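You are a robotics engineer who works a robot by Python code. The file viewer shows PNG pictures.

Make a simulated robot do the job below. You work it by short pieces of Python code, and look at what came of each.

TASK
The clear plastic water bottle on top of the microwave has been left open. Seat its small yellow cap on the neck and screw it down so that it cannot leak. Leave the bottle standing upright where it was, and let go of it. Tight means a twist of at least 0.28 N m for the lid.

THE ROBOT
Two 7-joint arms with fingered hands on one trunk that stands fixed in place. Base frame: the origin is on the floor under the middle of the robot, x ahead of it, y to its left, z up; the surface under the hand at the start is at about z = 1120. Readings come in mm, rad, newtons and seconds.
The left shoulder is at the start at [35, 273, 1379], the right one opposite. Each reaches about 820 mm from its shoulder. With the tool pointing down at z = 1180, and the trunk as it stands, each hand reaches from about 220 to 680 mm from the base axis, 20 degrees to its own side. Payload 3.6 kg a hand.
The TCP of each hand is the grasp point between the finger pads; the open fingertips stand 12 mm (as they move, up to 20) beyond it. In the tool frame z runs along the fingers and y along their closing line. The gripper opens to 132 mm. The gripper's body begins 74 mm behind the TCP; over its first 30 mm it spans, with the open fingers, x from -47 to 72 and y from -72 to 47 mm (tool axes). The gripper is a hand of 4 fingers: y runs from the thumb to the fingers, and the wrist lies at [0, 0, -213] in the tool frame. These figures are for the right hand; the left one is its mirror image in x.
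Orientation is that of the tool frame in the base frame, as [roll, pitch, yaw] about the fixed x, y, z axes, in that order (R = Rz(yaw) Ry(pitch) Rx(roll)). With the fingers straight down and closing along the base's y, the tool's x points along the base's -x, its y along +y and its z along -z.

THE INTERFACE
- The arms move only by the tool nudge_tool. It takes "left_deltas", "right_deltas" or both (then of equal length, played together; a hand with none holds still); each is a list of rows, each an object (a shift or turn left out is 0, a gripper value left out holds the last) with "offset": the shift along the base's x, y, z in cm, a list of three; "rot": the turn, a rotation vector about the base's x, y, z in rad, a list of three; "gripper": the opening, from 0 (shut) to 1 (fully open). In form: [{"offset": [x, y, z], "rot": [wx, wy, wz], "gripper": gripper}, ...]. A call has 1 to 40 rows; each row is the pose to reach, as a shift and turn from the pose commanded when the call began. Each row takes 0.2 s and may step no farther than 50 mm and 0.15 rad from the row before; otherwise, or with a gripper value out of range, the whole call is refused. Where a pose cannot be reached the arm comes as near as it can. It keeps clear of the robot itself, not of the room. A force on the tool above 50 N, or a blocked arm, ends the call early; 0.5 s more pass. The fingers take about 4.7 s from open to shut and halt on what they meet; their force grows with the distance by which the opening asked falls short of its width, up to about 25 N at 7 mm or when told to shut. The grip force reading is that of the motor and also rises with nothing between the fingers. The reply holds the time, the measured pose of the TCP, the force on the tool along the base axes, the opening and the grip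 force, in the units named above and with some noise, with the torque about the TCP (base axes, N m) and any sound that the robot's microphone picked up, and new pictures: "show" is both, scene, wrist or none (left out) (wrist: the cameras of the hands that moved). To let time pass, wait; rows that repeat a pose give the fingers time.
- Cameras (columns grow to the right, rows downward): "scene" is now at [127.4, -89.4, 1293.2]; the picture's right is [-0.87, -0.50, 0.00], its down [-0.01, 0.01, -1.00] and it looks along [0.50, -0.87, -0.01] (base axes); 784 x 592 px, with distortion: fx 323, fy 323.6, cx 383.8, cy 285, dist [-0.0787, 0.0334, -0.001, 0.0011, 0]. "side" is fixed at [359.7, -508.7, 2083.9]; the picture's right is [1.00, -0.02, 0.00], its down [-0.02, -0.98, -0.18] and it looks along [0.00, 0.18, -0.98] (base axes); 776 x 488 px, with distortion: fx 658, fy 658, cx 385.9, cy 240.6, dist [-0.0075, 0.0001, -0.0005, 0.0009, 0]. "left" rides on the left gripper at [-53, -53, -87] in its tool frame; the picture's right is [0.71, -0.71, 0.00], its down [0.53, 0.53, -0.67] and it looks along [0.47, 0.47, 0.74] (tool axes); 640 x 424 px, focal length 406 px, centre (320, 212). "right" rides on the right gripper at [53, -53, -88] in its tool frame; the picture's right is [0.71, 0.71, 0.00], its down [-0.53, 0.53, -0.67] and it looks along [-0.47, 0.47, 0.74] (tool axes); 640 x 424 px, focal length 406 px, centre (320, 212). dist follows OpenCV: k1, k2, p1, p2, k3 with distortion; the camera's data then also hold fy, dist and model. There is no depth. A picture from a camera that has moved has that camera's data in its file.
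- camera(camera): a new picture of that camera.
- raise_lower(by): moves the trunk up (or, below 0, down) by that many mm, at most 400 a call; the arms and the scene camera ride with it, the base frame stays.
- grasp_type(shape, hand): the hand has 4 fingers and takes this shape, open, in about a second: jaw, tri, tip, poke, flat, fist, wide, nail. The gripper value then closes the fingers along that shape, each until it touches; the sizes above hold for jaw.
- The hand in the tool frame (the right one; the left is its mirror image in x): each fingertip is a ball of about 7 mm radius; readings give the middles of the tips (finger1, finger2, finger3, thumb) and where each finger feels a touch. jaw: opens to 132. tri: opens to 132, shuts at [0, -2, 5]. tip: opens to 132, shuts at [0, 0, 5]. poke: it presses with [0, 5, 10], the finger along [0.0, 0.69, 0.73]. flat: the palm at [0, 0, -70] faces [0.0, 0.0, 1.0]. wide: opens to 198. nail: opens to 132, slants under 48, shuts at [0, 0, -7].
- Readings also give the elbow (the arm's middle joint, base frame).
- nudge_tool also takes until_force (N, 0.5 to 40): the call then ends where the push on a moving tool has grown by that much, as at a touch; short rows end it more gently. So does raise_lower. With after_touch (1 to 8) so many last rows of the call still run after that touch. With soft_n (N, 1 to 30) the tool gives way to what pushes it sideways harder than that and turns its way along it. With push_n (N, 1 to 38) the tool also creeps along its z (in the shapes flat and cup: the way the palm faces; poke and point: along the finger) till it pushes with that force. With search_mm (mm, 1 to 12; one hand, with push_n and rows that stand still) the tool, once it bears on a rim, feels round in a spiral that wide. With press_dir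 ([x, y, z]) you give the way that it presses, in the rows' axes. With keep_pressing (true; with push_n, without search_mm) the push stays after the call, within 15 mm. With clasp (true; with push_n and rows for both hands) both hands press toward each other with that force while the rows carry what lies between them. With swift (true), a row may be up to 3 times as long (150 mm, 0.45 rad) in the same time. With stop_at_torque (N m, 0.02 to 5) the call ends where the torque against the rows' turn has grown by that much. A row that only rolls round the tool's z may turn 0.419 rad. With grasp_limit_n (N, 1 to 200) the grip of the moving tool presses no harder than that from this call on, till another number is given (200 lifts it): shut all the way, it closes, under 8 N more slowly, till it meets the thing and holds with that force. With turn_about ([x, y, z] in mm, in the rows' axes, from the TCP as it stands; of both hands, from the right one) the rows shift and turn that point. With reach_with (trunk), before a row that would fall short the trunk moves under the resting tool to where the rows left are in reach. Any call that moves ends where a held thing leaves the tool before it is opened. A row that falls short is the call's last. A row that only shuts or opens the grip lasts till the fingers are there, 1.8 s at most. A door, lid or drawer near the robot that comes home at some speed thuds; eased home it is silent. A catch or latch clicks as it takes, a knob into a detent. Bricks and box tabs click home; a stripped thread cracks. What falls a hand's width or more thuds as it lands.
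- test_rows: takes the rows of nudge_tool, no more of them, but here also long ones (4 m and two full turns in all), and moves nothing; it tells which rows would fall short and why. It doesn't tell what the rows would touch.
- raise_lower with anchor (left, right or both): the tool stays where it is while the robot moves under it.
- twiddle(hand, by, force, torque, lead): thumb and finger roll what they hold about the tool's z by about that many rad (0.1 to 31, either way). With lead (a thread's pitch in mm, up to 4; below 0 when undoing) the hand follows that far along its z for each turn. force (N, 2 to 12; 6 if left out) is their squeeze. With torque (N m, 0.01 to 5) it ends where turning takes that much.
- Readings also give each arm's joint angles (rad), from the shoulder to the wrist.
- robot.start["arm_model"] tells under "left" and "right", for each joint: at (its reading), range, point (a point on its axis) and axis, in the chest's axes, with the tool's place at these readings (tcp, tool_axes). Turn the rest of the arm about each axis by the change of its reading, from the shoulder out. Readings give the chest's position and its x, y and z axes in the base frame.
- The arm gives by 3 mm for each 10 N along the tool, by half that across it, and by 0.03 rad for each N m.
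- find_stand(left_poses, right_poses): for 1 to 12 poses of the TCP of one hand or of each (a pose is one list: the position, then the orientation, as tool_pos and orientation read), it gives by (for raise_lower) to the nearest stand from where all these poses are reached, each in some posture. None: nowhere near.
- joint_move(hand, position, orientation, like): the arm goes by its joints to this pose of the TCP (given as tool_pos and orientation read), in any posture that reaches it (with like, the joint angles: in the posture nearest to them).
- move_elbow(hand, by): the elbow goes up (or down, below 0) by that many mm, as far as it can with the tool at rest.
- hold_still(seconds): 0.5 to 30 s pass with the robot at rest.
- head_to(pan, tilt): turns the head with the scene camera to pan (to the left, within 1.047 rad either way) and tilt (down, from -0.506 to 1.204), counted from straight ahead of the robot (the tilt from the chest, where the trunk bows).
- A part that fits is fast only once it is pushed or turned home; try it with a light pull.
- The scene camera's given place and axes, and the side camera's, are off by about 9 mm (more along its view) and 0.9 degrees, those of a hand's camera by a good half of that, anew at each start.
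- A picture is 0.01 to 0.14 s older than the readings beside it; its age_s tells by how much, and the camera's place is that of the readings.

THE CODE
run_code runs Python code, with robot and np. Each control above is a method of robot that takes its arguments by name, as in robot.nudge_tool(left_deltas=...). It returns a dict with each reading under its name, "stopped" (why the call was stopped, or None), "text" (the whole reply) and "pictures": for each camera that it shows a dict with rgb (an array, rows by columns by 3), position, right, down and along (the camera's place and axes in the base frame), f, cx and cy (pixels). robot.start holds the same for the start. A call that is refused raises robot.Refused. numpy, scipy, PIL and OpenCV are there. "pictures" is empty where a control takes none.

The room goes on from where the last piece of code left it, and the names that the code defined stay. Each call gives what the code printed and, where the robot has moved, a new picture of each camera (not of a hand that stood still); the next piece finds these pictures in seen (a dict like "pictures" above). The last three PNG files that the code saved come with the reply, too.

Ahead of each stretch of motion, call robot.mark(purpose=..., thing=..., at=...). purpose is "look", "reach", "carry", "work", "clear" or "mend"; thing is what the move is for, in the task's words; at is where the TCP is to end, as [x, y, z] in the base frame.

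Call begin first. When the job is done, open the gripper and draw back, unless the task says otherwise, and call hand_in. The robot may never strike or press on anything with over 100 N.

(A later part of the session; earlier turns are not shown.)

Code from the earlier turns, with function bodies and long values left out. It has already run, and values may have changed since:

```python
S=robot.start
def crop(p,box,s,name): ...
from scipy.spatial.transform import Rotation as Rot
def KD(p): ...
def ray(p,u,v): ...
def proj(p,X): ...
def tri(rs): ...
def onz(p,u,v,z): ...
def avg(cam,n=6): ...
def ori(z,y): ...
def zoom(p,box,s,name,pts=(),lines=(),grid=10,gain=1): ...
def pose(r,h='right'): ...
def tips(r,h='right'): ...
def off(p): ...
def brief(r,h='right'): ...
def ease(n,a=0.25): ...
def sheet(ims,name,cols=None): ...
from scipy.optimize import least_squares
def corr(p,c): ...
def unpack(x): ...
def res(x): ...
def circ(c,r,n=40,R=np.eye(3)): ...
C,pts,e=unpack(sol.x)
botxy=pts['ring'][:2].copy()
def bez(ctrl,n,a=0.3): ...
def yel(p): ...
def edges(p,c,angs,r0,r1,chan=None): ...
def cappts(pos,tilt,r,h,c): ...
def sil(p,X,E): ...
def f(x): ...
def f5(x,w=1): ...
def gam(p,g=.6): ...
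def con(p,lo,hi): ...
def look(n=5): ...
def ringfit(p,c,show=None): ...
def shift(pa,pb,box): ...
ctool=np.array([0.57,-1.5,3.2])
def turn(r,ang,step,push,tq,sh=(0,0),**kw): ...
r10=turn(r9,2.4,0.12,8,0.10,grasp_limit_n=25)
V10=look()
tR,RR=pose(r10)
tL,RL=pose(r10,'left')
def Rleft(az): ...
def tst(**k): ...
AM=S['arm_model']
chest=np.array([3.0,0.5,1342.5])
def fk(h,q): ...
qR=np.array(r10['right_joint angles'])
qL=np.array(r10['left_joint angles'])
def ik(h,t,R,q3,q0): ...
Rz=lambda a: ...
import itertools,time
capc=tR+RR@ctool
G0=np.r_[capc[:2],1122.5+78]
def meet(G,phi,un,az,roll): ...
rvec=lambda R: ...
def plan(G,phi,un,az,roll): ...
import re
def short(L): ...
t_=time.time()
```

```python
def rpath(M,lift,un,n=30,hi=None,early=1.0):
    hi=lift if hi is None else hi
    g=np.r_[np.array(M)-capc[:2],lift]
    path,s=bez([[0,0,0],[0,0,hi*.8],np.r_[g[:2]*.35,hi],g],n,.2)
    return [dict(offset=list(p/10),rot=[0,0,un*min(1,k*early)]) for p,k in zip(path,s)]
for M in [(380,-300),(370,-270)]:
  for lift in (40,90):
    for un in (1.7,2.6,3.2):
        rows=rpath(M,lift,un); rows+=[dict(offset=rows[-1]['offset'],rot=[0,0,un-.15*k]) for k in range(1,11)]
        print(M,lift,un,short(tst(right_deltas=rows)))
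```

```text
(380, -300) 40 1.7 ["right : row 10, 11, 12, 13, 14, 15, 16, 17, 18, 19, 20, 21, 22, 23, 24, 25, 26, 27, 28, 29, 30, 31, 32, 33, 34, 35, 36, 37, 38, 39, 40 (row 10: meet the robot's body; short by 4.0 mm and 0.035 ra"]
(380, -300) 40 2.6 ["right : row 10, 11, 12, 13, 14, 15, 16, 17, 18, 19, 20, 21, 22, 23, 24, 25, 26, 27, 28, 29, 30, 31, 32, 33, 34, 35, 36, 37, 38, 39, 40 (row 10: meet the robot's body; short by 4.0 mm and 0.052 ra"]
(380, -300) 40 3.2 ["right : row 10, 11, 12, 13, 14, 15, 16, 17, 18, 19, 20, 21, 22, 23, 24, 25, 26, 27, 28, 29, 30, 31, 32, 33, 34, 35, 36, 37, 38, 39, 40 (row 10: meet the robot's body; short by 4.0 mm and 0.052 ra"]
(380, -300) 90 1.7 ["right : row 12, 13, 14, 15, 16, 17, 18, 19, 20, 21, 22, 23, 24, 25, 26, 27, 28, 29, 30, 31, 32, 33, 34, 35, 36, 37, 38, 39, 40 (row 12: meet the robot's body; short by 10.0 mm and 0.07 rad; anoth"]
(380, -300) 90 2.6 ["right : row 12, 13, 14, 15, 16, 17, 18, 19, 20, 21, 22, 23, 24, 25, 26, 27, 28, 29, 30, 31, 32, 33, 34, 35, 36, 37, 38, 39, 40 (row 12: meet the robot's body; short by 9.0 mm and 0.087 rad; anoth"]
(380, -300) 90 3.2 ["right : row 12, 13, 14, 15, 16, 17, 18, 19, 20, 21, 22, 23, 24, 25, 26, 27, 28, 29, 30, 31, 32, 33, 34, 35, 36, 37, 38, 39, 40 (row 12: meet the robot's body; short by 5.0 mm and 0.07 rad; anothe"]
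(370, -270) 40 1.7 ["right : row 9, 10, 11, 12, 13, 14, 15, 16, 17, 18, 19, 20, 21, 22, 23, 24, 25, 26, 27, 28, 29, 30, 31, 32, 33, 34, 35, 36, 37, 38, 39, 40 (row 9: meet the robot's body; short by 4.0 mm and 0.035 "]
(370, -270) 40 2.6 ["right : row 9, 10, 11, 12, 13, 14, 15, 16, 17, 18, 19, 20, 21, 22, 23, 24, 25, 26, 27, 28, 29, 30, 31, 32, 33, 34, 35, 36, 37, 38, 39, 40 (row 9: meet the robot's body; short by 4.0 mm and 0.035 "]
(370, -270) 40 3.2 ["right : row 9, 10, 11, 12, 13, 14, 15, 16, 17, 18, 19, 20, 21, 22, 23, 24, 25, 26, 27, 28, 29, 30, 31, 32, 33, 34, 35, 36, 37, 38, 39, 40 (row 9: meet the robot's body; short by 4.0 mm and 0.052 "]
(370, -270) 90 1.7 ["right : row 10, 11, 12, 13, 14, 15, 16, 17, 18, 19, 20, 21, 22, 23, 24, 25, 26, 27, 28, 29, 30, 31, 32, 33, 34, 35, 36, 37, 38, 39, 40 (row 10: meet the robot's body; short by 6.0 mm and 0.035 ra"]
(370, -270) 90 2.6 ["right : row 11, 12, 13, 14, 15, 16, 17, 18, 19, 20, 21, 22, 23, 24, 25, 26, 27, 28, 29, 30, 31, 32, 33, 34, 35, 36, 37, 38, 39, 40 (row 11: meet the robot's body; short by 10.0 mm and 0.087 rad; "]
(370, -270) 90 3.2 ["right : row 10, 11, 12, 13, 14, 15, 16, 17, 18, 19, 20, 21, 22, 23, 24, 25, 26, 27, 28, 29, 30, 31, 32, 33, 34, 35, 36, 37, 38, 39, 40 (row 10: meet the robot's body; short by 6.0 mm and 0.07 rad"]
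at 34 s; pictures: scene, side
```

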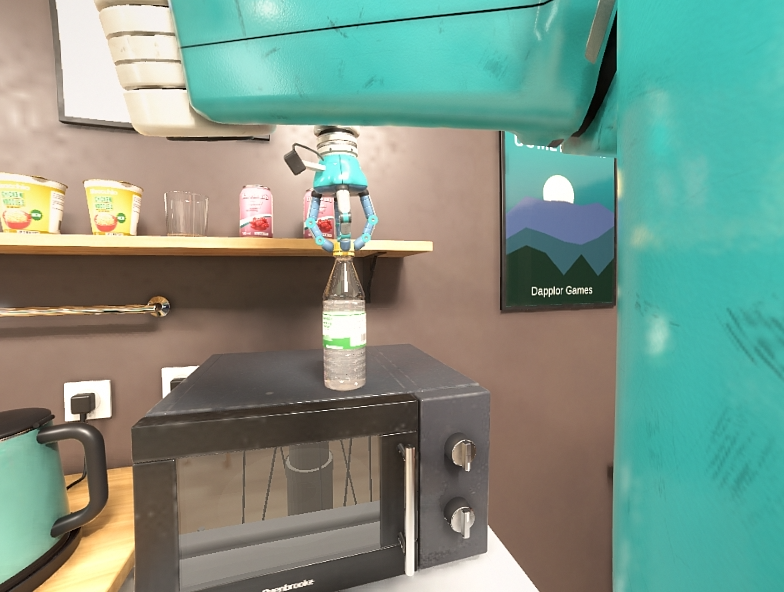

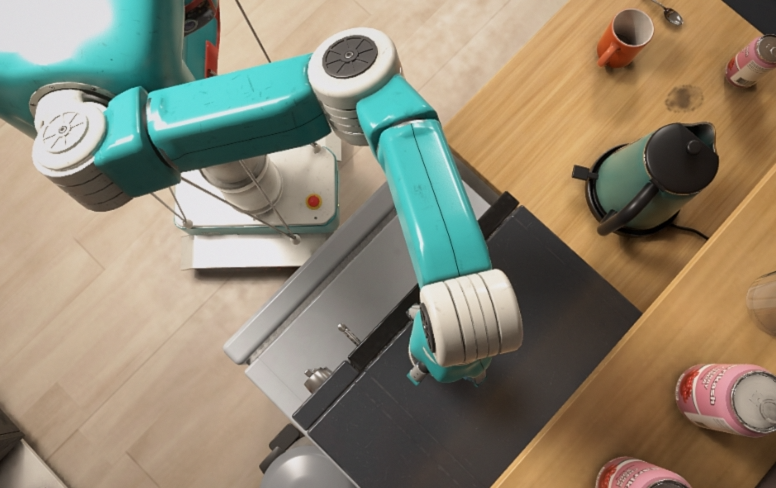

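```python
for G in [(380,-320,1290),(350,-330,1290),(350,-310,1250),(330,-350,1290)]:
  for phi in (0,10,18):
    az=-75; out=[]
    for un in (3.0,2.0):
        tr,Rb,Rt,Rl=meet(np.array(G,float),phi,un,az,0); q=qR.copy(); q[6]-=un
        for q3 in(1.9,2.35): q,er=ik('right',tr,Rb@RR,q3,q)
        out.append((q.round(2),fk('right',q)[2][3].round()))
    print(G,phi,*out[0],out[1][0])
    q=qL.copy()
    for s in(.25,.5,.75,1): q,er=ik('left',tL+(np.array(G)-tL)*s,Rot.from_rotvec(np.array(rvec(Rl@RL.T))*s).as_matrix()@RL,-1.5,q)
    print('        L',q.round(2),round(er,1),fk('left',q)[2][3].round(),fk('left',q)[2][5].round())
```

```text
(380, -320, 1290) 0 [2.72 0.04 2.35 1.72 0.77 1.6  0.12] [ 173. -132. 1623.] [ 2.76 -0.01  2.35  1.78  0.79  1.52  1.1 ]
        L [ 1.65  0.04 -1.5   1.45 -3.62  0.46  1.34] 0.0 [ 335.  167. 1357.] [ 325. -114. 1290.]
(380, -320, 1290) 10 [2.66 0.2  2.35 1.63 0.77 1.7  0.1 ] [ 195. -184. 1632.] [2.7  0.16 2.35 1.69 0.79 1.61 1.09]
        L [ 1.76  0.07 -1.5   1.45 -3.15  0.39  1.02] 0.0 [ 333.  164. 1394.] [ 326. -117. 1327.]
(380, -320, 1290) 18 [2.59 0.32 2.35 1.54 0.79 1.79 0.08] [ 214. -223. 1630.] [2.63 0.29 2.35 1.61 0.8  1.69 1.07]
        L [ 1.85  0.08 -1.5   1.43 -2.67  0.35  0.66] 0.0 [ 327.  158. 1421.] [ 328. -124. 1356.]
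(350, -330, 1290) 0 [2.79 0.05 2.35 1.82 0.71 1.56 0.07] [ 153. -133. 1634.] [2.83 0.   2.35 1.88 0.73 1.48 1.06]
        L [ 1.67  0.01 -1.5   1.49 -3.54  0.54  1.27] 0.0 [ 331.  155. 1359.] [ 295. -124. 1290.]
(350, -330, 1290) 10 [2.73 0.23 2.35 1.72 0.7  1.65 0.06] [ 174. -187. 1646.] [2.77 0.19 2.35 1.78 0.72 1.56 1.05]
        L [ 1.79  0.03 -1.5   1.5  -3.13  0.47  1.03] 0.0 [ 327.  151. 1399.] [ 296. -127. 1327.]
(350, -330, 1290) 18 [2.66 0.35 2.35 1.64 0.71 1.74 0.04] [ 193. -228. 1645.] [2.71 0.32 2.35 1.7  0.72 1.64 1.04]
        L [ 1.89  0.04 -1.5   1.47 -2.74  0.42  0.77] 0.0 [ 320.  145. 1428.] [ 298. -134. 1356.]
(350, -310, 1250) 0 [ 2.74 -0.07  2.35  1.94  0.83  1.53  0.01] [ 165. -103. 1609.] [ 2.78 -0.12  2.35  2.    0.86  1.45  0.99]
        L [ 1.51  0.03 -1.5   1.54 -3.63  0.54  1.19] 0.0 [ 334.  176. 1313.] [ 295. -104. 1250.]
(350, -310, 1250) 10 [ 2.68  0.12  2.35  1.85  0.81  1.6  -0.02] [ 188. -158. 1627.] [2.72 0.08 2.35 1.91 0.83 1.51 0.97]
        L [ 1.64  0.05 -1.5   1.56 -3.22  0.5   0.96] 0.0 [ 337.  171. 1355.] [ 296. -107. 1287.]
(350, -310, 1250) 18 [ 2.61  0.25  2.35  1.78  0.8   1.68 -0.04] [ 208. -200. 1629.] [2.66 0.22 2.35 1.83 0.82 1.58 0.95]
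        L [ 1.74  0.06 -1.5   1.55 -2.86  0.48  0.74] 0.0 [ 334.  164. 1387.] [ 298. -114. 1316.]
(330, -350, 1290) 0 [2.84 0.11 2.35 1.87 0.64 1.52 0.05] [ 139. -148. 1648.] [2.88 0.06 2.35 1.92 0.66 1.43 1.03]
        L [ 1.7  -0.07 -1.5   1.46 -3.51  0.58  1.26] 0.0 [ 320.  133. 1361.] [ 275. -144. 1290.]
(330, -350, 1290) 10 [2.78 0.29 2.35 1.76 0.62 1.61 0.04] [ 159. -204. 1658.] [2.82 0.25 2.35 1.82 0.64 1.52 1.03]
        L [ 1.83 -0.03 -1.5   1.46 -3.12  0.51  1.05] 0.0 [ 316.  129. 1402.] [ 276. -147. 1327.]
(330, -350, 1290) 18 [2.71 0.42 2.35 1.67 0.63 1.7  0.02] [ 177. -246. 1656.] [2.76 0.39 2.35 1.73 0.63 1.6  1.02]
        L [ 1.93 -0.02 -1.5   1.43 -2.74  0.45  0.81] 0.0 [ 308.  123. 1431.] [ 278. -154. 1356.]
at 34 s; pictures: none, as the robot has not moved
```

```python
robot.mark(purpose='carry',thing='water bottle',at=[395,-335,1410])
home=dict(t=tR.copy(),R=RR.copy())
rows=[dict(offset=[0,0,z/10],rot=[0,0,a]) for z,a in((2.5,0),(5,0),(8,0.02),(12,.1),(17,.22),(22,.34),(25,.4))]
r11=robot.nudge_tool(right_deltas=rows,turn_about=[float(a) for a in RR@ctool]); brief(r11)
V11=look(3)
```

```text
t 35.8 stopped None
   right_tool_pos [429.3, -495.9, 1357.3]
   right_orientation [3.077, 0.071, 1.129]
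   right_wrist_force [-0.4, -0.3, -4.1]
   right_moment [-0.04, -0.01, 0.01]
   right_gripper_width 35.4
   right_finger_force 24.9
   right_shape jaw
   right_fingertips [[19.8, 0.4, 3.1], [-0.7, 18.0, 1.9], [-17.6, 0.1, 2.0], [0.2, -20.1, 3.4]]
   right_touch [[16.7, 0.5, 2.7], [0.0, 14.1, 2.7], [-15.0, -0.5, 2.8], [0.4, -16.6, 3.1]]
   right_joint angles [2.002, 0.138, 1.707, 1.517, 1.222, 1.73, 2.272]
   right_elbow [322.9, -215.8, 1489.7]
   right joints allow a turn about the tool's z of [0.698, -1.047]
   chest position [1.5, -0.4, 1346.1]
at 37 s; pictures: scene, right, side, a.png, b.png
```

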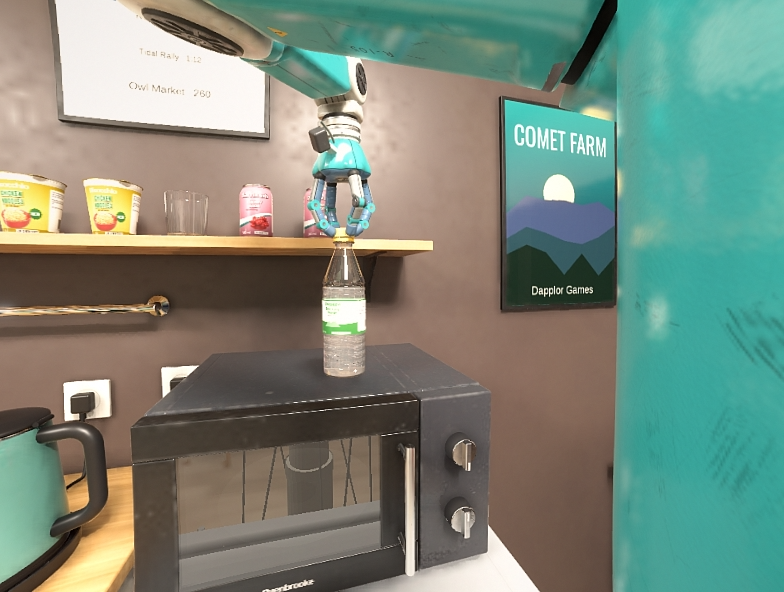

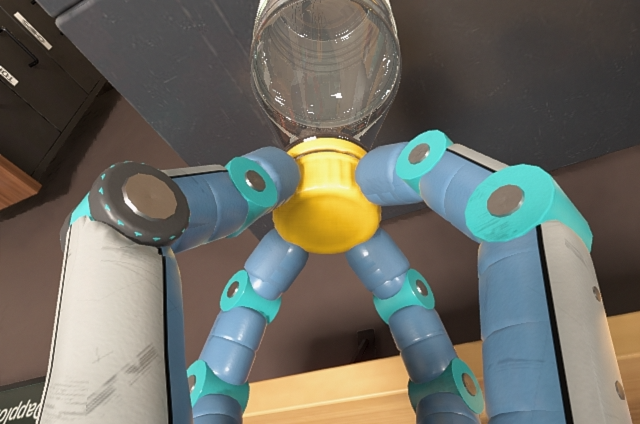

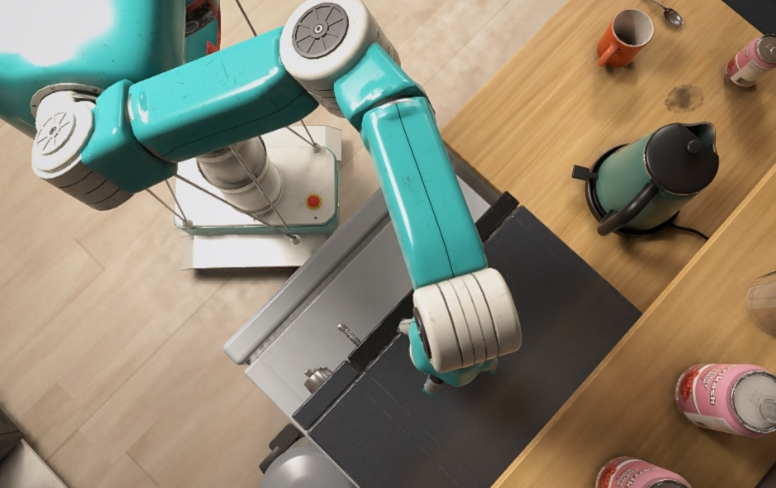

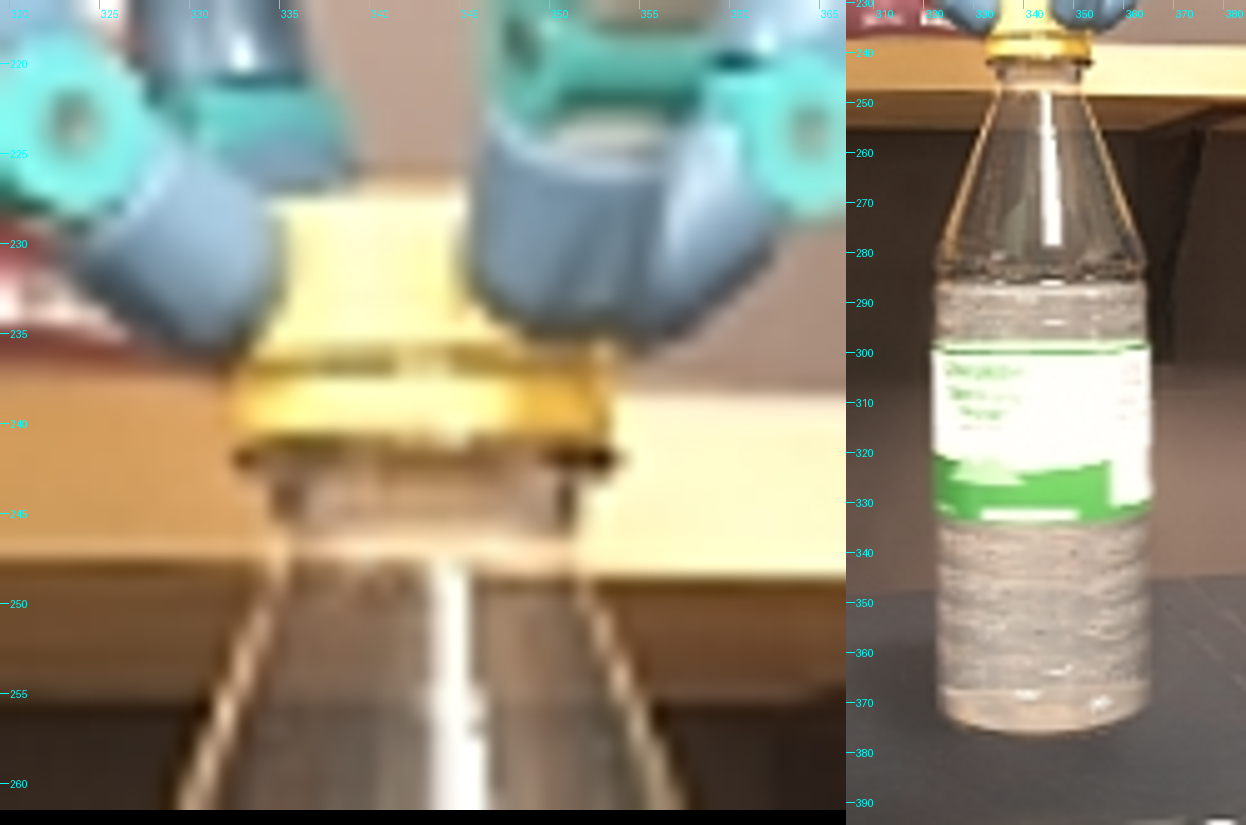

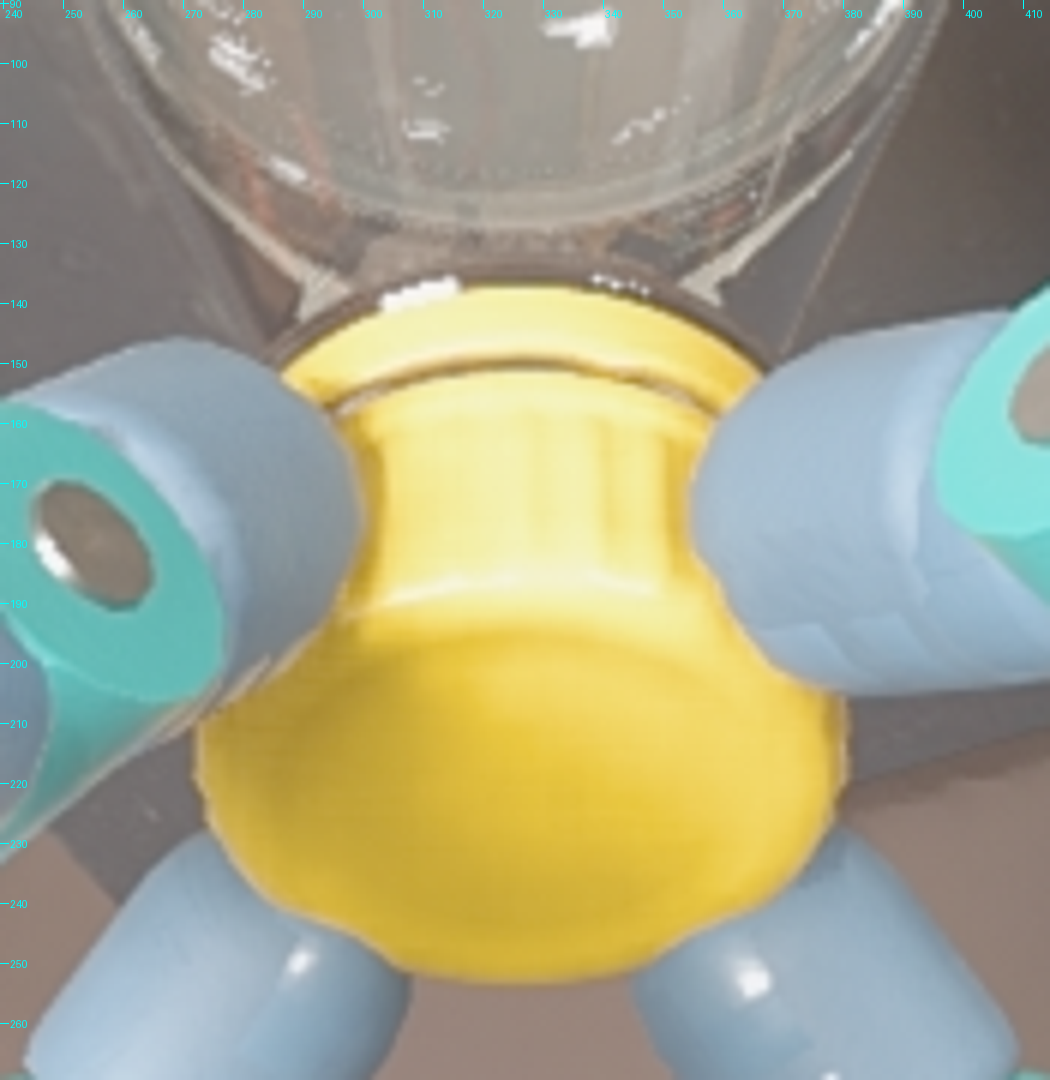

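```python
r12=robot.hold_still(seconds=2.0); brief(r12)
V12={c:avg(c,3) for c in('scene','right')}
for n,b in dict(near_top=(303,176,350,194),near_bot=(305,132,347,162),far=(312,246,342,258),left=(267,208,290,226),thumb=(235,160,270,195),f1=(400,140,440,170),f2=(405,280,430,310),f3=(220,275,250,305)).items():
    print(n,shift(V11['right'],V12['right'],b))
sheet([zoom(gam(V['right']),(255,125,400,285),5,'a.png',grid=10) for V in(V10,V12)],'a.png')
zoom(V12['scene'],(315,205,372,250),18,'b.png',grid=5,gain=.8)
```

```text
t 38.7 stopped None
   right_tool_pos [429.2, -495.7, 1357.3]
   right_orientation [3.079, 0.072, 1.127]
   right_wrist_force [0.8, -0.4, -4.5]
   right_mean force [-0.23, 0.02, -4.33]
   right_moment [-0.03, 0.02, -0.01]
   right_gripper_width 35.4
   right_finger_force 24.9
   right_shape jaw
   right_fingertips [[19.8, 0.4, 3.1], [-0.7, 18.0, 1.9], [-17.6, 0.1, 2.0], [0.2, -20.1, 3.4]]
   right_touch [[15.9, 0.1, 2.6], [0.2, 14.1, 2.9], [-15.2, 0.1, 2.8], [0.4, -17.5, 2.8]]
   right_joint angles [2.002, 0.138, 1.707, 1.517, 1.223, 1.731, 2.274]
   right_elbow [322.9, -215.8, 1489.7]
   chest position [1.4, -0.3, 1346.1]
near_top [0.023 0.274]
near_bot [-0.241  0.18 ]
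far [0.412 0.07 ]
left [0.074 0.074]
thumb [0.027 0.017]
f1 [-0.112  0.085]
f2 [0.029 0.026]
f3 [-0.04   0.018]
at 39 s; pictures: scene, side, a.png, b.png
```

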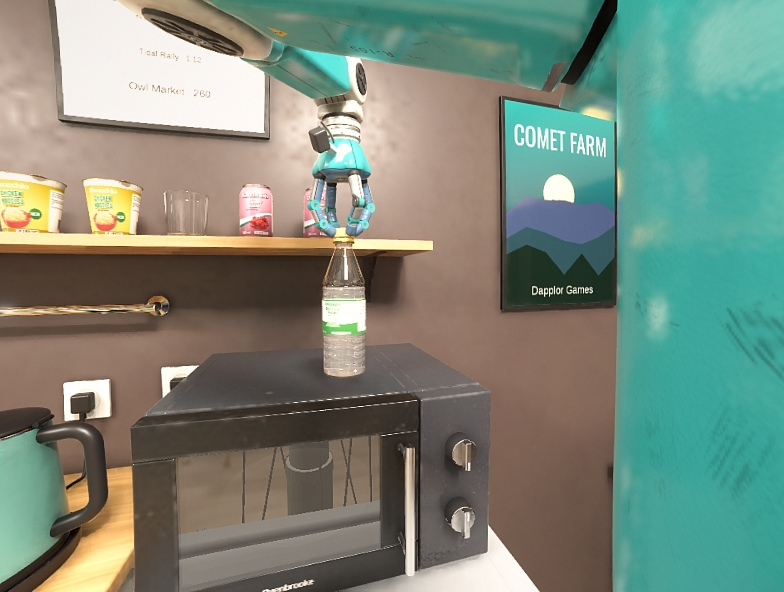

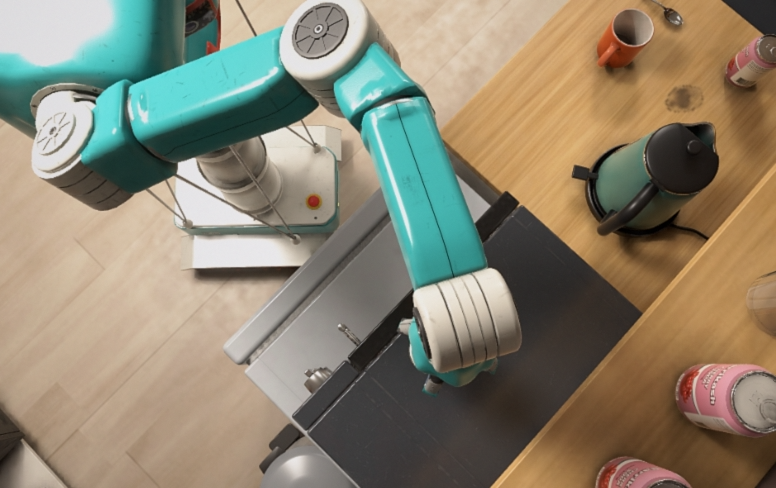

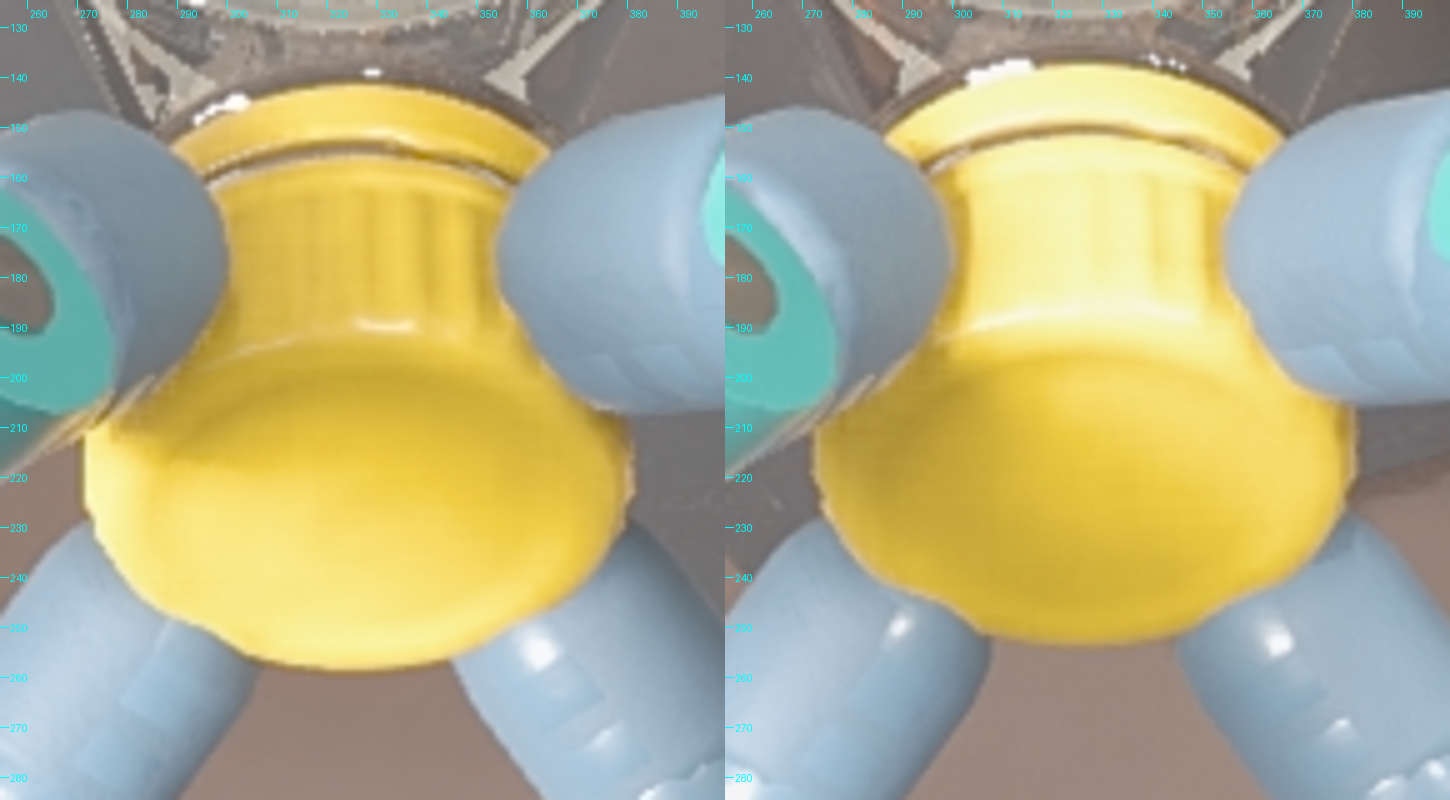

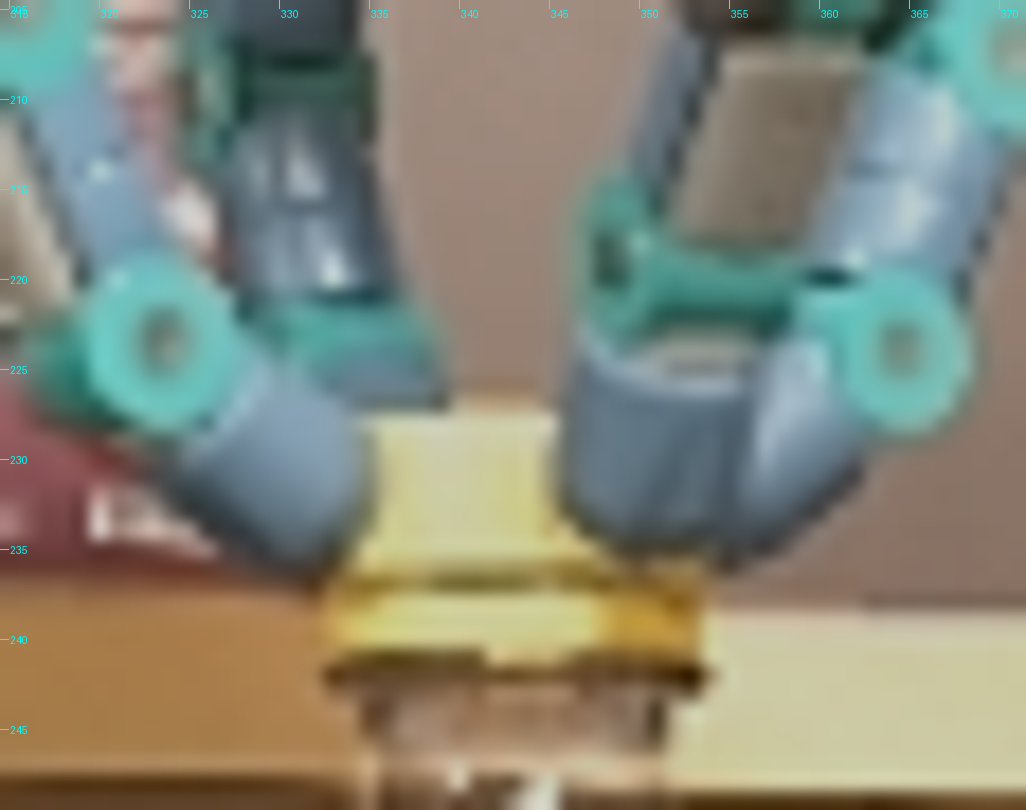

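```python
r13=robot.move_elbow(hand='right',by=125); brief(r13)
tR,RR=pose(r13); capc=tR+RR@ctool; LG=131.0; G0=capc-[0,0,LG]
def both(G,phi,un,az,roll,n=32,back=75,lag=0.15):
    G=np.array(G,float); tr,Rb,Rt,Rl=meet(G,phi,un,az,roll); g=tr-tR
    path,s=bez([[0,0,0],np.r_[g[:2]*.15,g[2]*.7],np.r_[g[:2]*.55,g[2]],g],n,.3)
    tv=np.array(rvec(Rt))
    Rr=[dict(offset=list(p/10),rot=rvec(Rot.from_rotvec(tv*k).as_matrix()@Rz(un*k))) for p,k in zip(path,s)]
    pre=G-Rl[:,2]*back-tL; lv=np.array(rvec(Rl@RL.T)); m=int(n*lag)
    sl=np.r_[np.zeros(m),ease(n-m,.3)]
    Lr=[dict(offset=[pre[0]*k/10,pre[1]*k**1.3/10,pre[2]*k/10],rot=list(lv*k)) for k in sl]
    ex_r=[Rr[-1]]*3;ex_l=[dict(offset=list((G-Rl[:,2]*b-tL)/10),rot=list(lv)) for b in(45,15,0)]
    for a in(.3,.6,.9,1.2):
        tr2,Rb2,_,_=meet(G,phi,un-a,az,roll); ex_r.append(dict(offset=list((tr2-tR)/10),rot=rvec(Rb2))); ex_l.append(ex_l[-1])
    return Rr,Lr,ex_r,ex_l
def tb(*a,**k):
    Rr,Lr,er,el=both(*a,**k); return [re.sub(r'(row \d+), [\d, ]*, (\d+)',r'\1..\2',x) for x in short([l for l in robot.test_rows(right_deltas=Rr+er,left_deltas=Lr+el)['text'].split('\n') if 'fingertips' not in l])]
for G in [(380,-320,1290),(360,-330,1290),(380,-300,1310)]:
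  for phi in (0,6):
    for az in (-75,-88):
        print(G,phi,az,tb(G,phi,2.9,az,0))
```

```text
t 39.6 stopped None
   right_tool_pos [429.7, -495.9, 1356.9]
   right_orientation [3.079, 0.072, 1.127]
   right_wrist_force [-0.3, 0.6, -3.7]
   right_moment [-0.02, 0.0, 0.0]
   right_gripper_width 35.4
   right_finger_force 25.0
   right_shape jaw
   right_fingertips [[19.8, 0.4, 3.1], [-0.7, 18.0, 1.9], [-17.6, 0.1, 2.0], [0.2, -20.1, 3.4]]
   right_touch [[15.9, 0.4, 2.4], [0.0, 14.2, 2.5], [-14.8, -0.3, 3.1], [0.6, -16.8, 2.9]]
   right_joint angles [2.075, 0.154, 1.808, 1.517, 1.148, 1.651, 2.307]
   right_elbow [313.5, -215.1, 1508.8]
   right hand out of reach, approached as far as the arm can row 1
   chest position [1.8, -0.4, 1346.1]
(380, -320, 1290) 0 -75 ["right : row 12..39 (row 12: meet the robot's body; short by 8.0 mm and 0.122 rad"]
(380, -320, 1290) 0 -88 ["right : row 12..39 (row 12: meet the robot's body; short by 8.0 mm and 0.122 rad"]
(380, -320, 1290) 6 -75 ["right : row 13..39 (row 13: meet the robot's body; short by 8.0 mm and 0.122 rad"]
(380, -320, 1290) 6 -88 ["right : row 13..39 (row 13: meet the robot's body; short by 7.0 mm and 0.105 rad"]
(360, -330, 1290) 0 -75 ["left : row 34..39 (row 34: meet the robot's body; short by 8.0 mm and 0.0 rad", "right : row 12..39 (row 12: meet the robot's body; short by 4.0 mm and 0.052 rad"]
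(360, -330, 1290) 0 -88 ["right : row 12..39 (row 12: meet the robot's body; short by 4.0 mm and 0.052 rad"]
(360, -330, 1290) 6 -75 ["right : row 13..39 (row 13: meet the robot's body; short by 7.0 mm and 0.105 rad"]
(360, -330, 1290) 6 -88 ["right : row 13..39 (row 13: meet the robot's body; short by 8.0 mm and 0.105 rad"]
(380, -300, 1310) 0 -75 ['left : row 21 (row 21: meet the other arm; short by 7.0 mm and 0.035 rad', "right : row 12..21 (row 12: meet the robot's body; short by 9.0 mm and 0.105 rad"]
(380, -300, 1310) 0 -88 ["right : row 12..39 (row 12: meet the robot's body; short by 9.0 mm and 0.105 rad"]
(380, -300, 1310) 6 -75 ["right : row 13..39 (row 13: meet the robot's body; short by 11.0 mm and 0.14 rad"]
(380, -300, 1310) 6 -88 ["right : row 13..39 (row 13: meet the robot's body; short by 11.0 mm and 0.14 rad"]
at 40 s; pictures: scene, side
```

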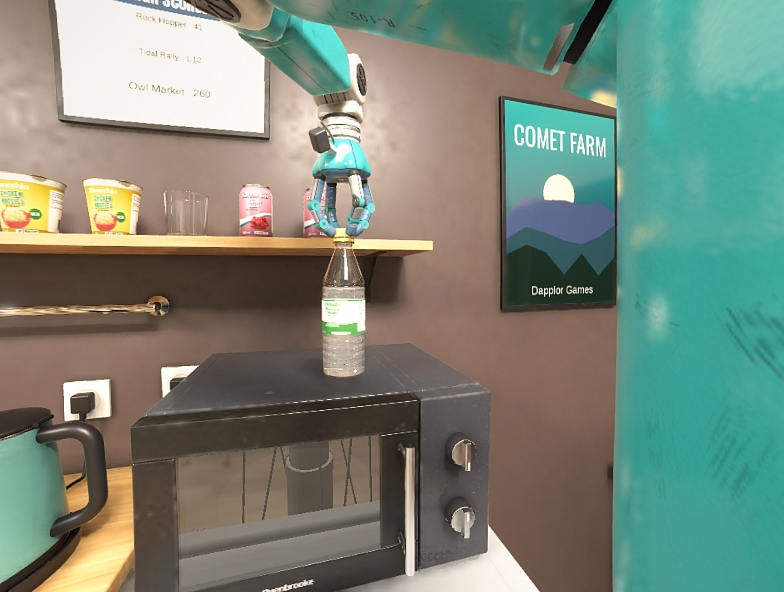

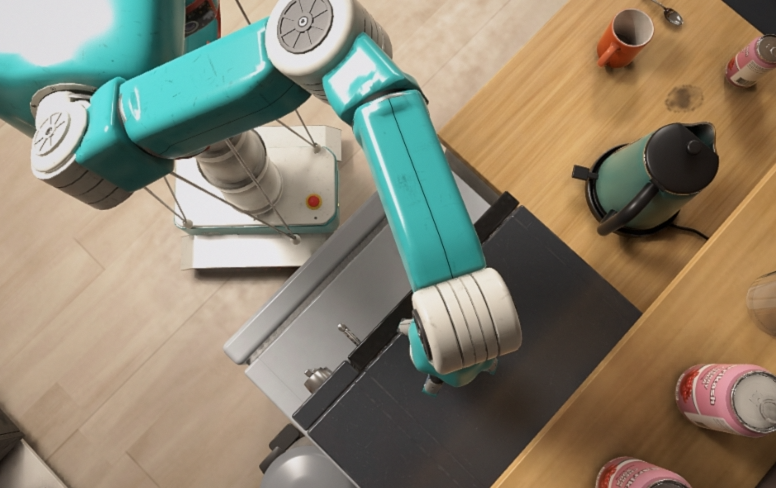

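```python
t_=time.time()
for G in [(380,-330,1360),(380,-330,1400),(380,-330,1440),(360,-340,1400),(400,-320,1420)]:
  for un in (2.0,2.9,4.0):
        print(G,un,tb(G,0,un,-85,0))
print(time.time()-t_)
```

```text
(380, -330, 1360) 2.0 ['left : row 21 (row 21: meet the other arm; short by 9.0 mm and 0.052 rad', "right : row 14..21 (row 14: meet the robot's body; short by 3.0 mm and 0.035 rad"]
(380, -330, 1360) 2.9 ["right : row 15..39 (row 15: meet the robot's body; short by 10.0 mm and 0.122 rad"]
(380, -330, 1360) 4.0 ["right : row 16..39 (row 16: meet the robot's body; short by 13.0 mm and 0.227 rad"]
(380, -330, 1400) 2.0 ["right : row 16..39 (row 16: meet the robot's body; short by 15.0 mm and 0.105 rad"]
(380, -330, 1400) 2.9 ['every row is in reach']
(380, -330, 1400) 4.0 ["right : row 23..38 (row 23: meet the robot's body; short by 5.0 mm and 2.758 rad"]
(380, -330, 1440) 2.0 ['every row is in reach']
(380, -330, 1440) 2.9 ['every row is in reach']
(380, -330, 1440) 4.0 ['right : row 23..38 (row 23: joint 6, 7 at its end (1 is at the shoulder); short by 6.0 mm and 2.67 rad']
(360, -340, 1400) 2.0 ['left : row 22 (row 22: meet the other arm; short by 15.0 mm and 0.087 rad', "right : row 16..22 (row 16: meet the robot's body; short by 12.0 mm and 0.087 rad"]
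(360, -340, 1400) 2.9 ['every row is in reach']
(360, -340, 1400) 4.0 ["right : row 23..38 (row 23: meet the robot's body; short by 5.0 mm and 2.705 rad"]
(400, -320, 1420) 2.0 ["right : row 17..39 (row 17: meet the robot's body; short by 11.0 mm and 0.07 rad"]
(400, -320, 1420) 2.9 ['every row is in reach']
(400, -320, 1420) 4.0 ["right : row 23..38 (row 23: meet the robot's body; short by 6.0 mm and 2.758 rad"]
58.41845631599426
at 40 s; pictures: scene, side
```

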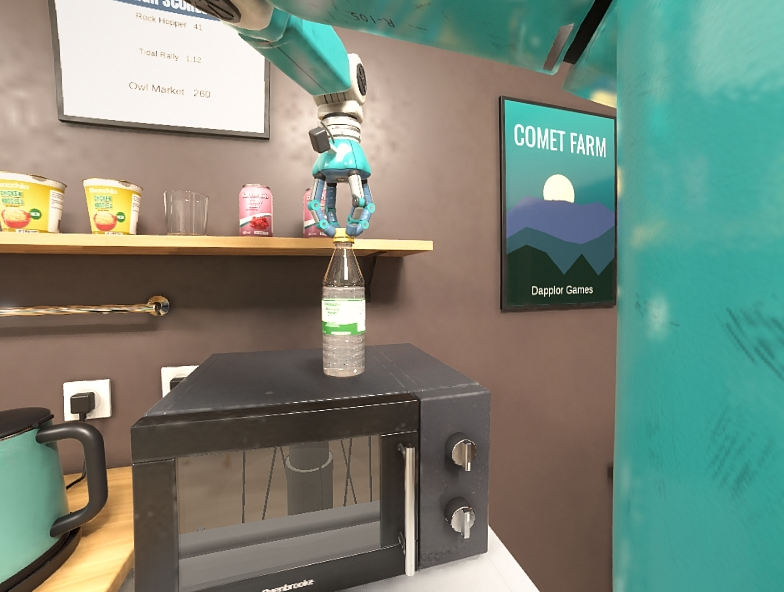

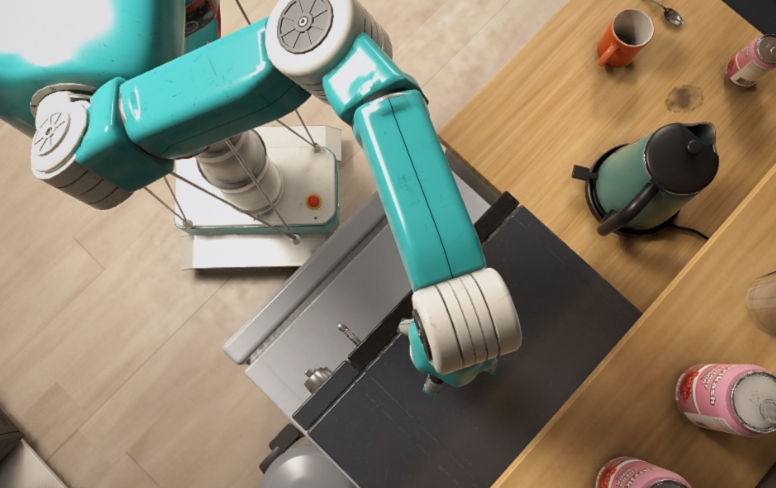

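```python
Gm=(378,-332,1422); AZ=-85; UN=2.9
ok=tb(Gm,0,UN,AZ,0); print(ok)
Rr,Lr,er,el=both(Gm,0,UN,AZ,0)
more=[]
for a in(.3,.6,.9,1.2,1.5,1.8,2.1,2.4):
    tr2,Rb2,_,_=meet(np.array(Gm,float),0,UN-a,AZ,0); more.append(dict(offset=list((tr2-tR)/10),rot=rvec(Rb2)))
print(short(tst(right_deltas=Rr+more)))
if ok==['every row is in reach']:
    robot.mark(purpose='carry',thing='water bottle',at=[float(a) for a in tR+np.array(Rr[-1]['offset'])*10])
    r14=robot.nudge_tool(right_deltas=Rr,left_deltas=Lr); brief(r14,'both')
    V14={c:avg(c,3) for c in('scene','right','left')}
    zoom(V14['scene'],(100,0,400,280),4,'a.png',grid=20)
```

```text
['every row is in reach']
['every row is in reach']
t 47.2 stopped None
   left_tool_pos [370.6, -256.5, 1423.3]
   left_orientation [-1.574, 0.786, -3.053]
   left_wrist_force [0.1, 1.1, -0.4]
   left_moment [0.01, 0.05, 0.0]
   left_gripper_width 132.1
   left_finger_force 0.0
   left_shape jaw
   left_fingertips [[-73.1, 0.2, 5.0], [0.2, 73.8, 4.5], [73.2, 0.2, 4.7], [-0.6, -73.7, 4.5]]
   left_joint angles [1.63, 0.302, -1.143, 1.656, -2.527, 0.236, 0.225]
   left_elbow [351.9, 242.7, 1388.6]
   right_tool_pos [376.1, -330.6, 1557.0]
   right_orientation [3.067, 0.067, -2.261]
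   right_wrist_force [0.1, 0.0, -4.8]
   right_moment [0.04, -0.02, 0.03]
   right_gripper_width 35.4
   right_finger_force 25.4
   right_shape jaw
   right_fingertips [[19.8, 0.4, 3.1], [-0.7, 18.0, 1.9], [-18.0, 0.3, 2.7], [0.2, -20.1, 3.4]]
   right_touch [[16.2, 0.1, 2.7], [-0.2, 14.1, 3.3], [-14.5, 0.4, 3.3], [-0.3, -17.8, 3.9]]
   right_joint angles [2.691, 0.194, 2.171, 1.213, 0.716, 2.023, -0.063]
   right_elbow [179.8, -181.7, 1644.6]
   left joints allow a turn about the tool's z of [3.665, -2.443]
   right joints allow a turn about the tool's z of [2.967, -3.142]
   chest position [1.8, 0.0, 1345.4]
at 47 s; pictures: scene, right, left, side, a.png
```

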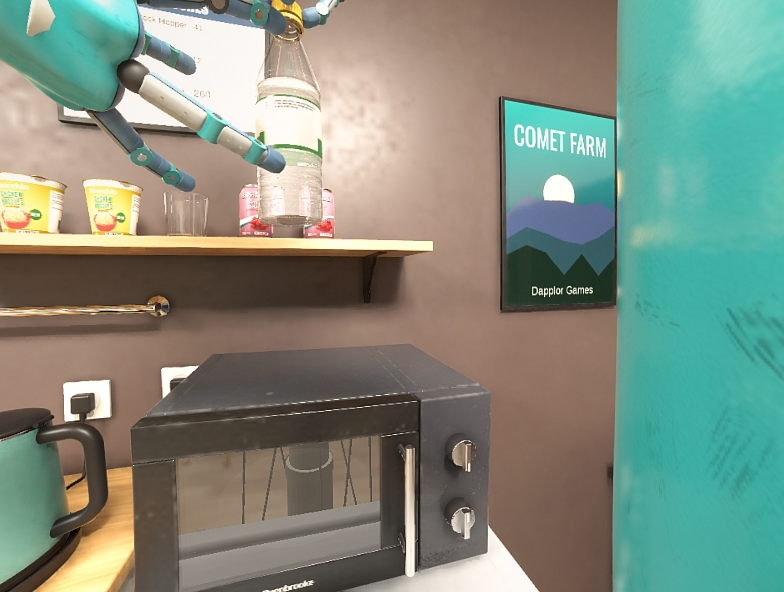

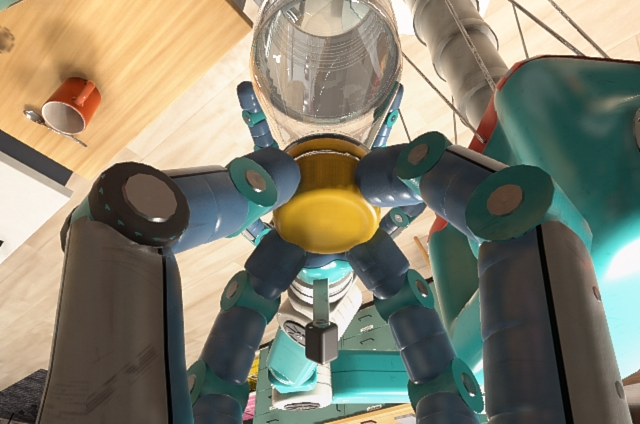

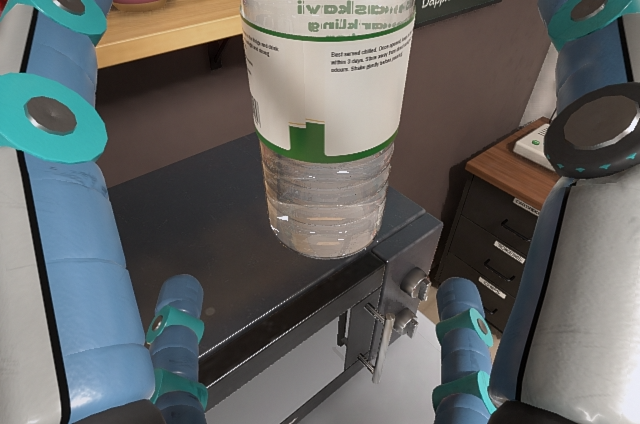

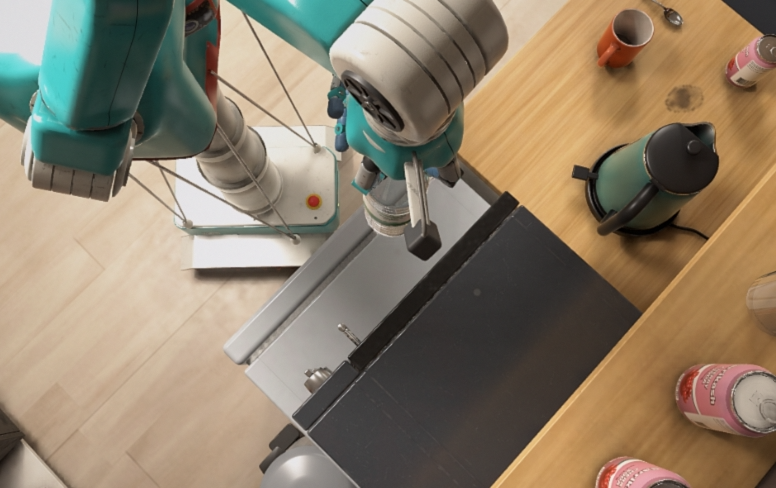

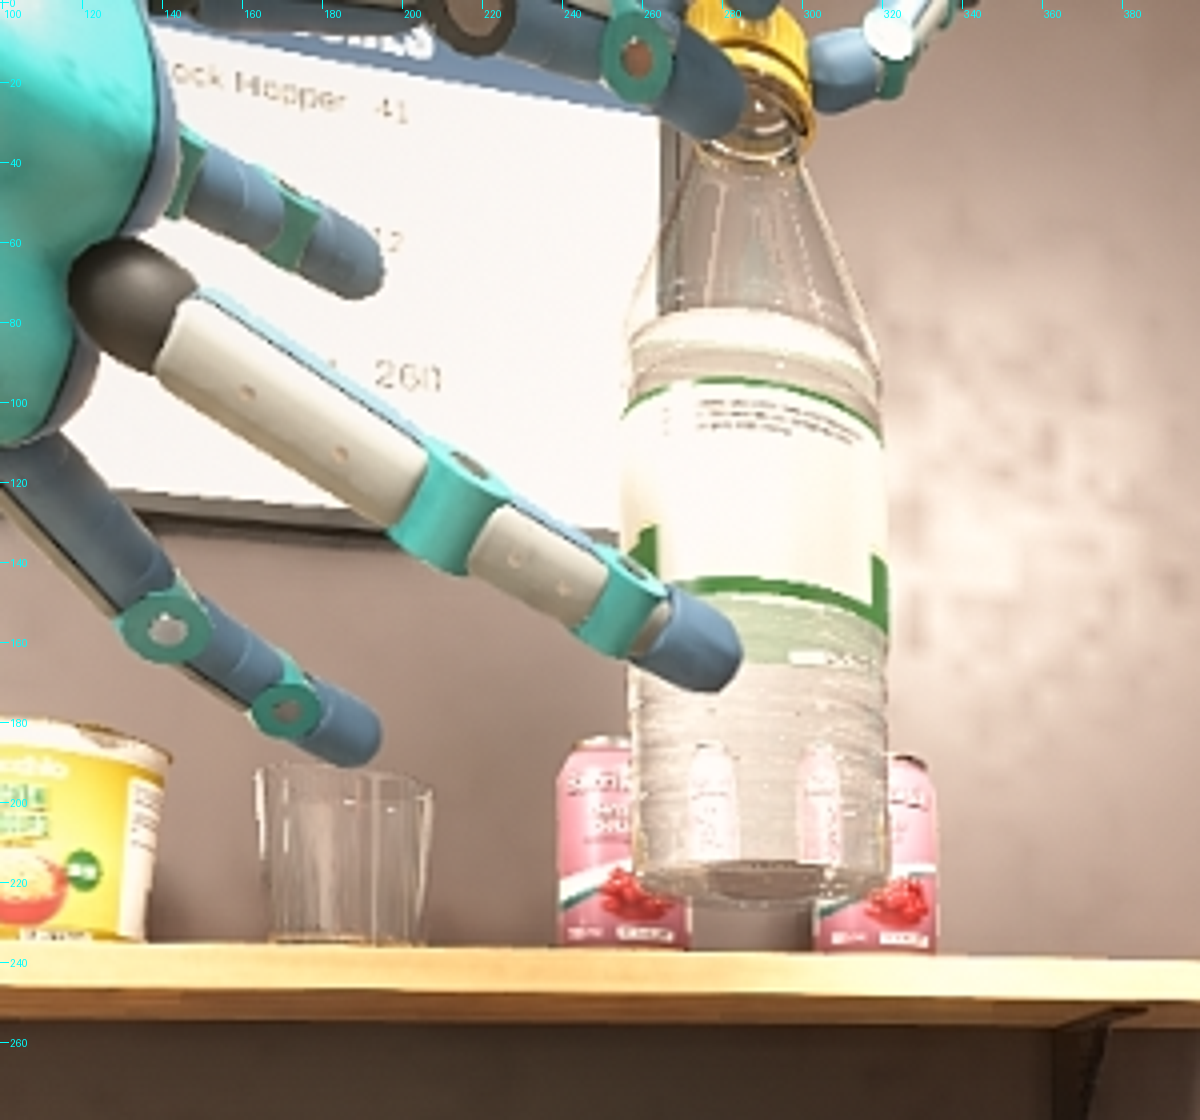

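```python
tl,Rl=pose(r14,'left'); t,R=pose(r14); print('cap',t+R@ctool)
cs=corr(V14['scene'],C['scene'])
print('base',tri([ray(cs,289.7,219),ray(V14['left'],325.5,213)]))
g=np.array([374.8,-331.5,1423]); d=g-tl
robot.mark(purpose='reach',thing='water bottle',at=[float(a) for a in g])
rows=[dict(offset=list(d*s/10)) for s in ease(8,.35)]
r15=robot.nudge_tool(left_deltas=rows); print(r15['stopped'],r15['left_tool_pos'],r15['left_wrist_force'],r15['right_wrist_force'],r15['right_moment'],r15.get('left_touch'))
if r15['stopped'] is None and np.linalg.norm(np.array(r15['left_tool_pos'])-g)<4 and not r15.get('left_touch'):
    r16=robot.nudge_tool(left_deltas=[dict(gripper=0.0)],grasp_limit_n=20); brief(r16,'both')
    V16={c:avg(c,3) for c in('scene','right','left')}
    zoom(V16['scene'],(130,0,430,260),4,'a.png',grid=20)
else: brief(r15,'both')
```

```text
cap [ 376.848 -331.669 1553.666]
base (array([ 373.808, -333.797, 1349.118]), [0.3, 0.3])
None [374.1, -333.1, 1422.4] [-0.7, -0.4, -0.5] [-0.8, 0.0, -4.4] [0.0, -0.02, -0.02] None
t 52.2 stopped None
   left_tool_pos [374.3, -332.9, 1422.4]
   left_orientation [-1.575, 0.784, -3.055]
   left_wrist_force [0.6, -0.7, -0.3]
   left_mean force [0.05, 0.01, 0.02]
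   left_moment [0.04, 0.05, -0.01]
   left_gripper_width 82.7
   left_finger_force 20.4
   left_shape jaw
   left_fingertips [[-49.6, 0.0, 4.8], [1.1, 48.3, 5.2], [49.4, -0.2, 4.1], [0.1, -47.2, 4.5]]
   left_touch [[-47.0, -2.8, 5.4], [2.5, 44.8, 4.4], [47.3, 3.1, 5.3], [-2.1, -45.1, 4.7]]
   left_joint angles [1.738, 0.082, -1.18, 1.337, -2.473, 0.147, 0.187]
   left_elbow [333.3, 167.6, 1401.3]
   right_tool_pos [376.2, -330.5, 1556.9]
   right_orientation [3.067, 0.067, -2.261]
   right_wrist_force [-1.0, 0.1, -5.2]
   right_mean force [0.14, -0.02, -4.2]
   right_moment [0.02, -0.05, -0.02]
   right_gripper_width 35.4
   right_finger_force 25.1
   right_shape jaw
   right_fingertips [[19.8, 0.4, 3.1], [-0.7, 18.0, 1.9], [-18.0, 0.3, 2.7], [0.2, -20.1, 3.4]]
   right_touch [[16.2, 0.9, 3.1], [-0.1, 14.2, 3.3], [-15.1, -0.2, 3.6], [0.0, -17.4, 3.0]]
   right_joint angles [2.691, 0.194, 2.171, 1.213, 0.716, 2.023, -0.063]
   right_elbow [179.8, -181.7, 1644.6]
   left joints allow a turn about the tool's z of [3.665, -1.396]
   chest position [1.9, -0.1, 1345.4]
at 52 s; pictures: scene, left, side, a.png
```

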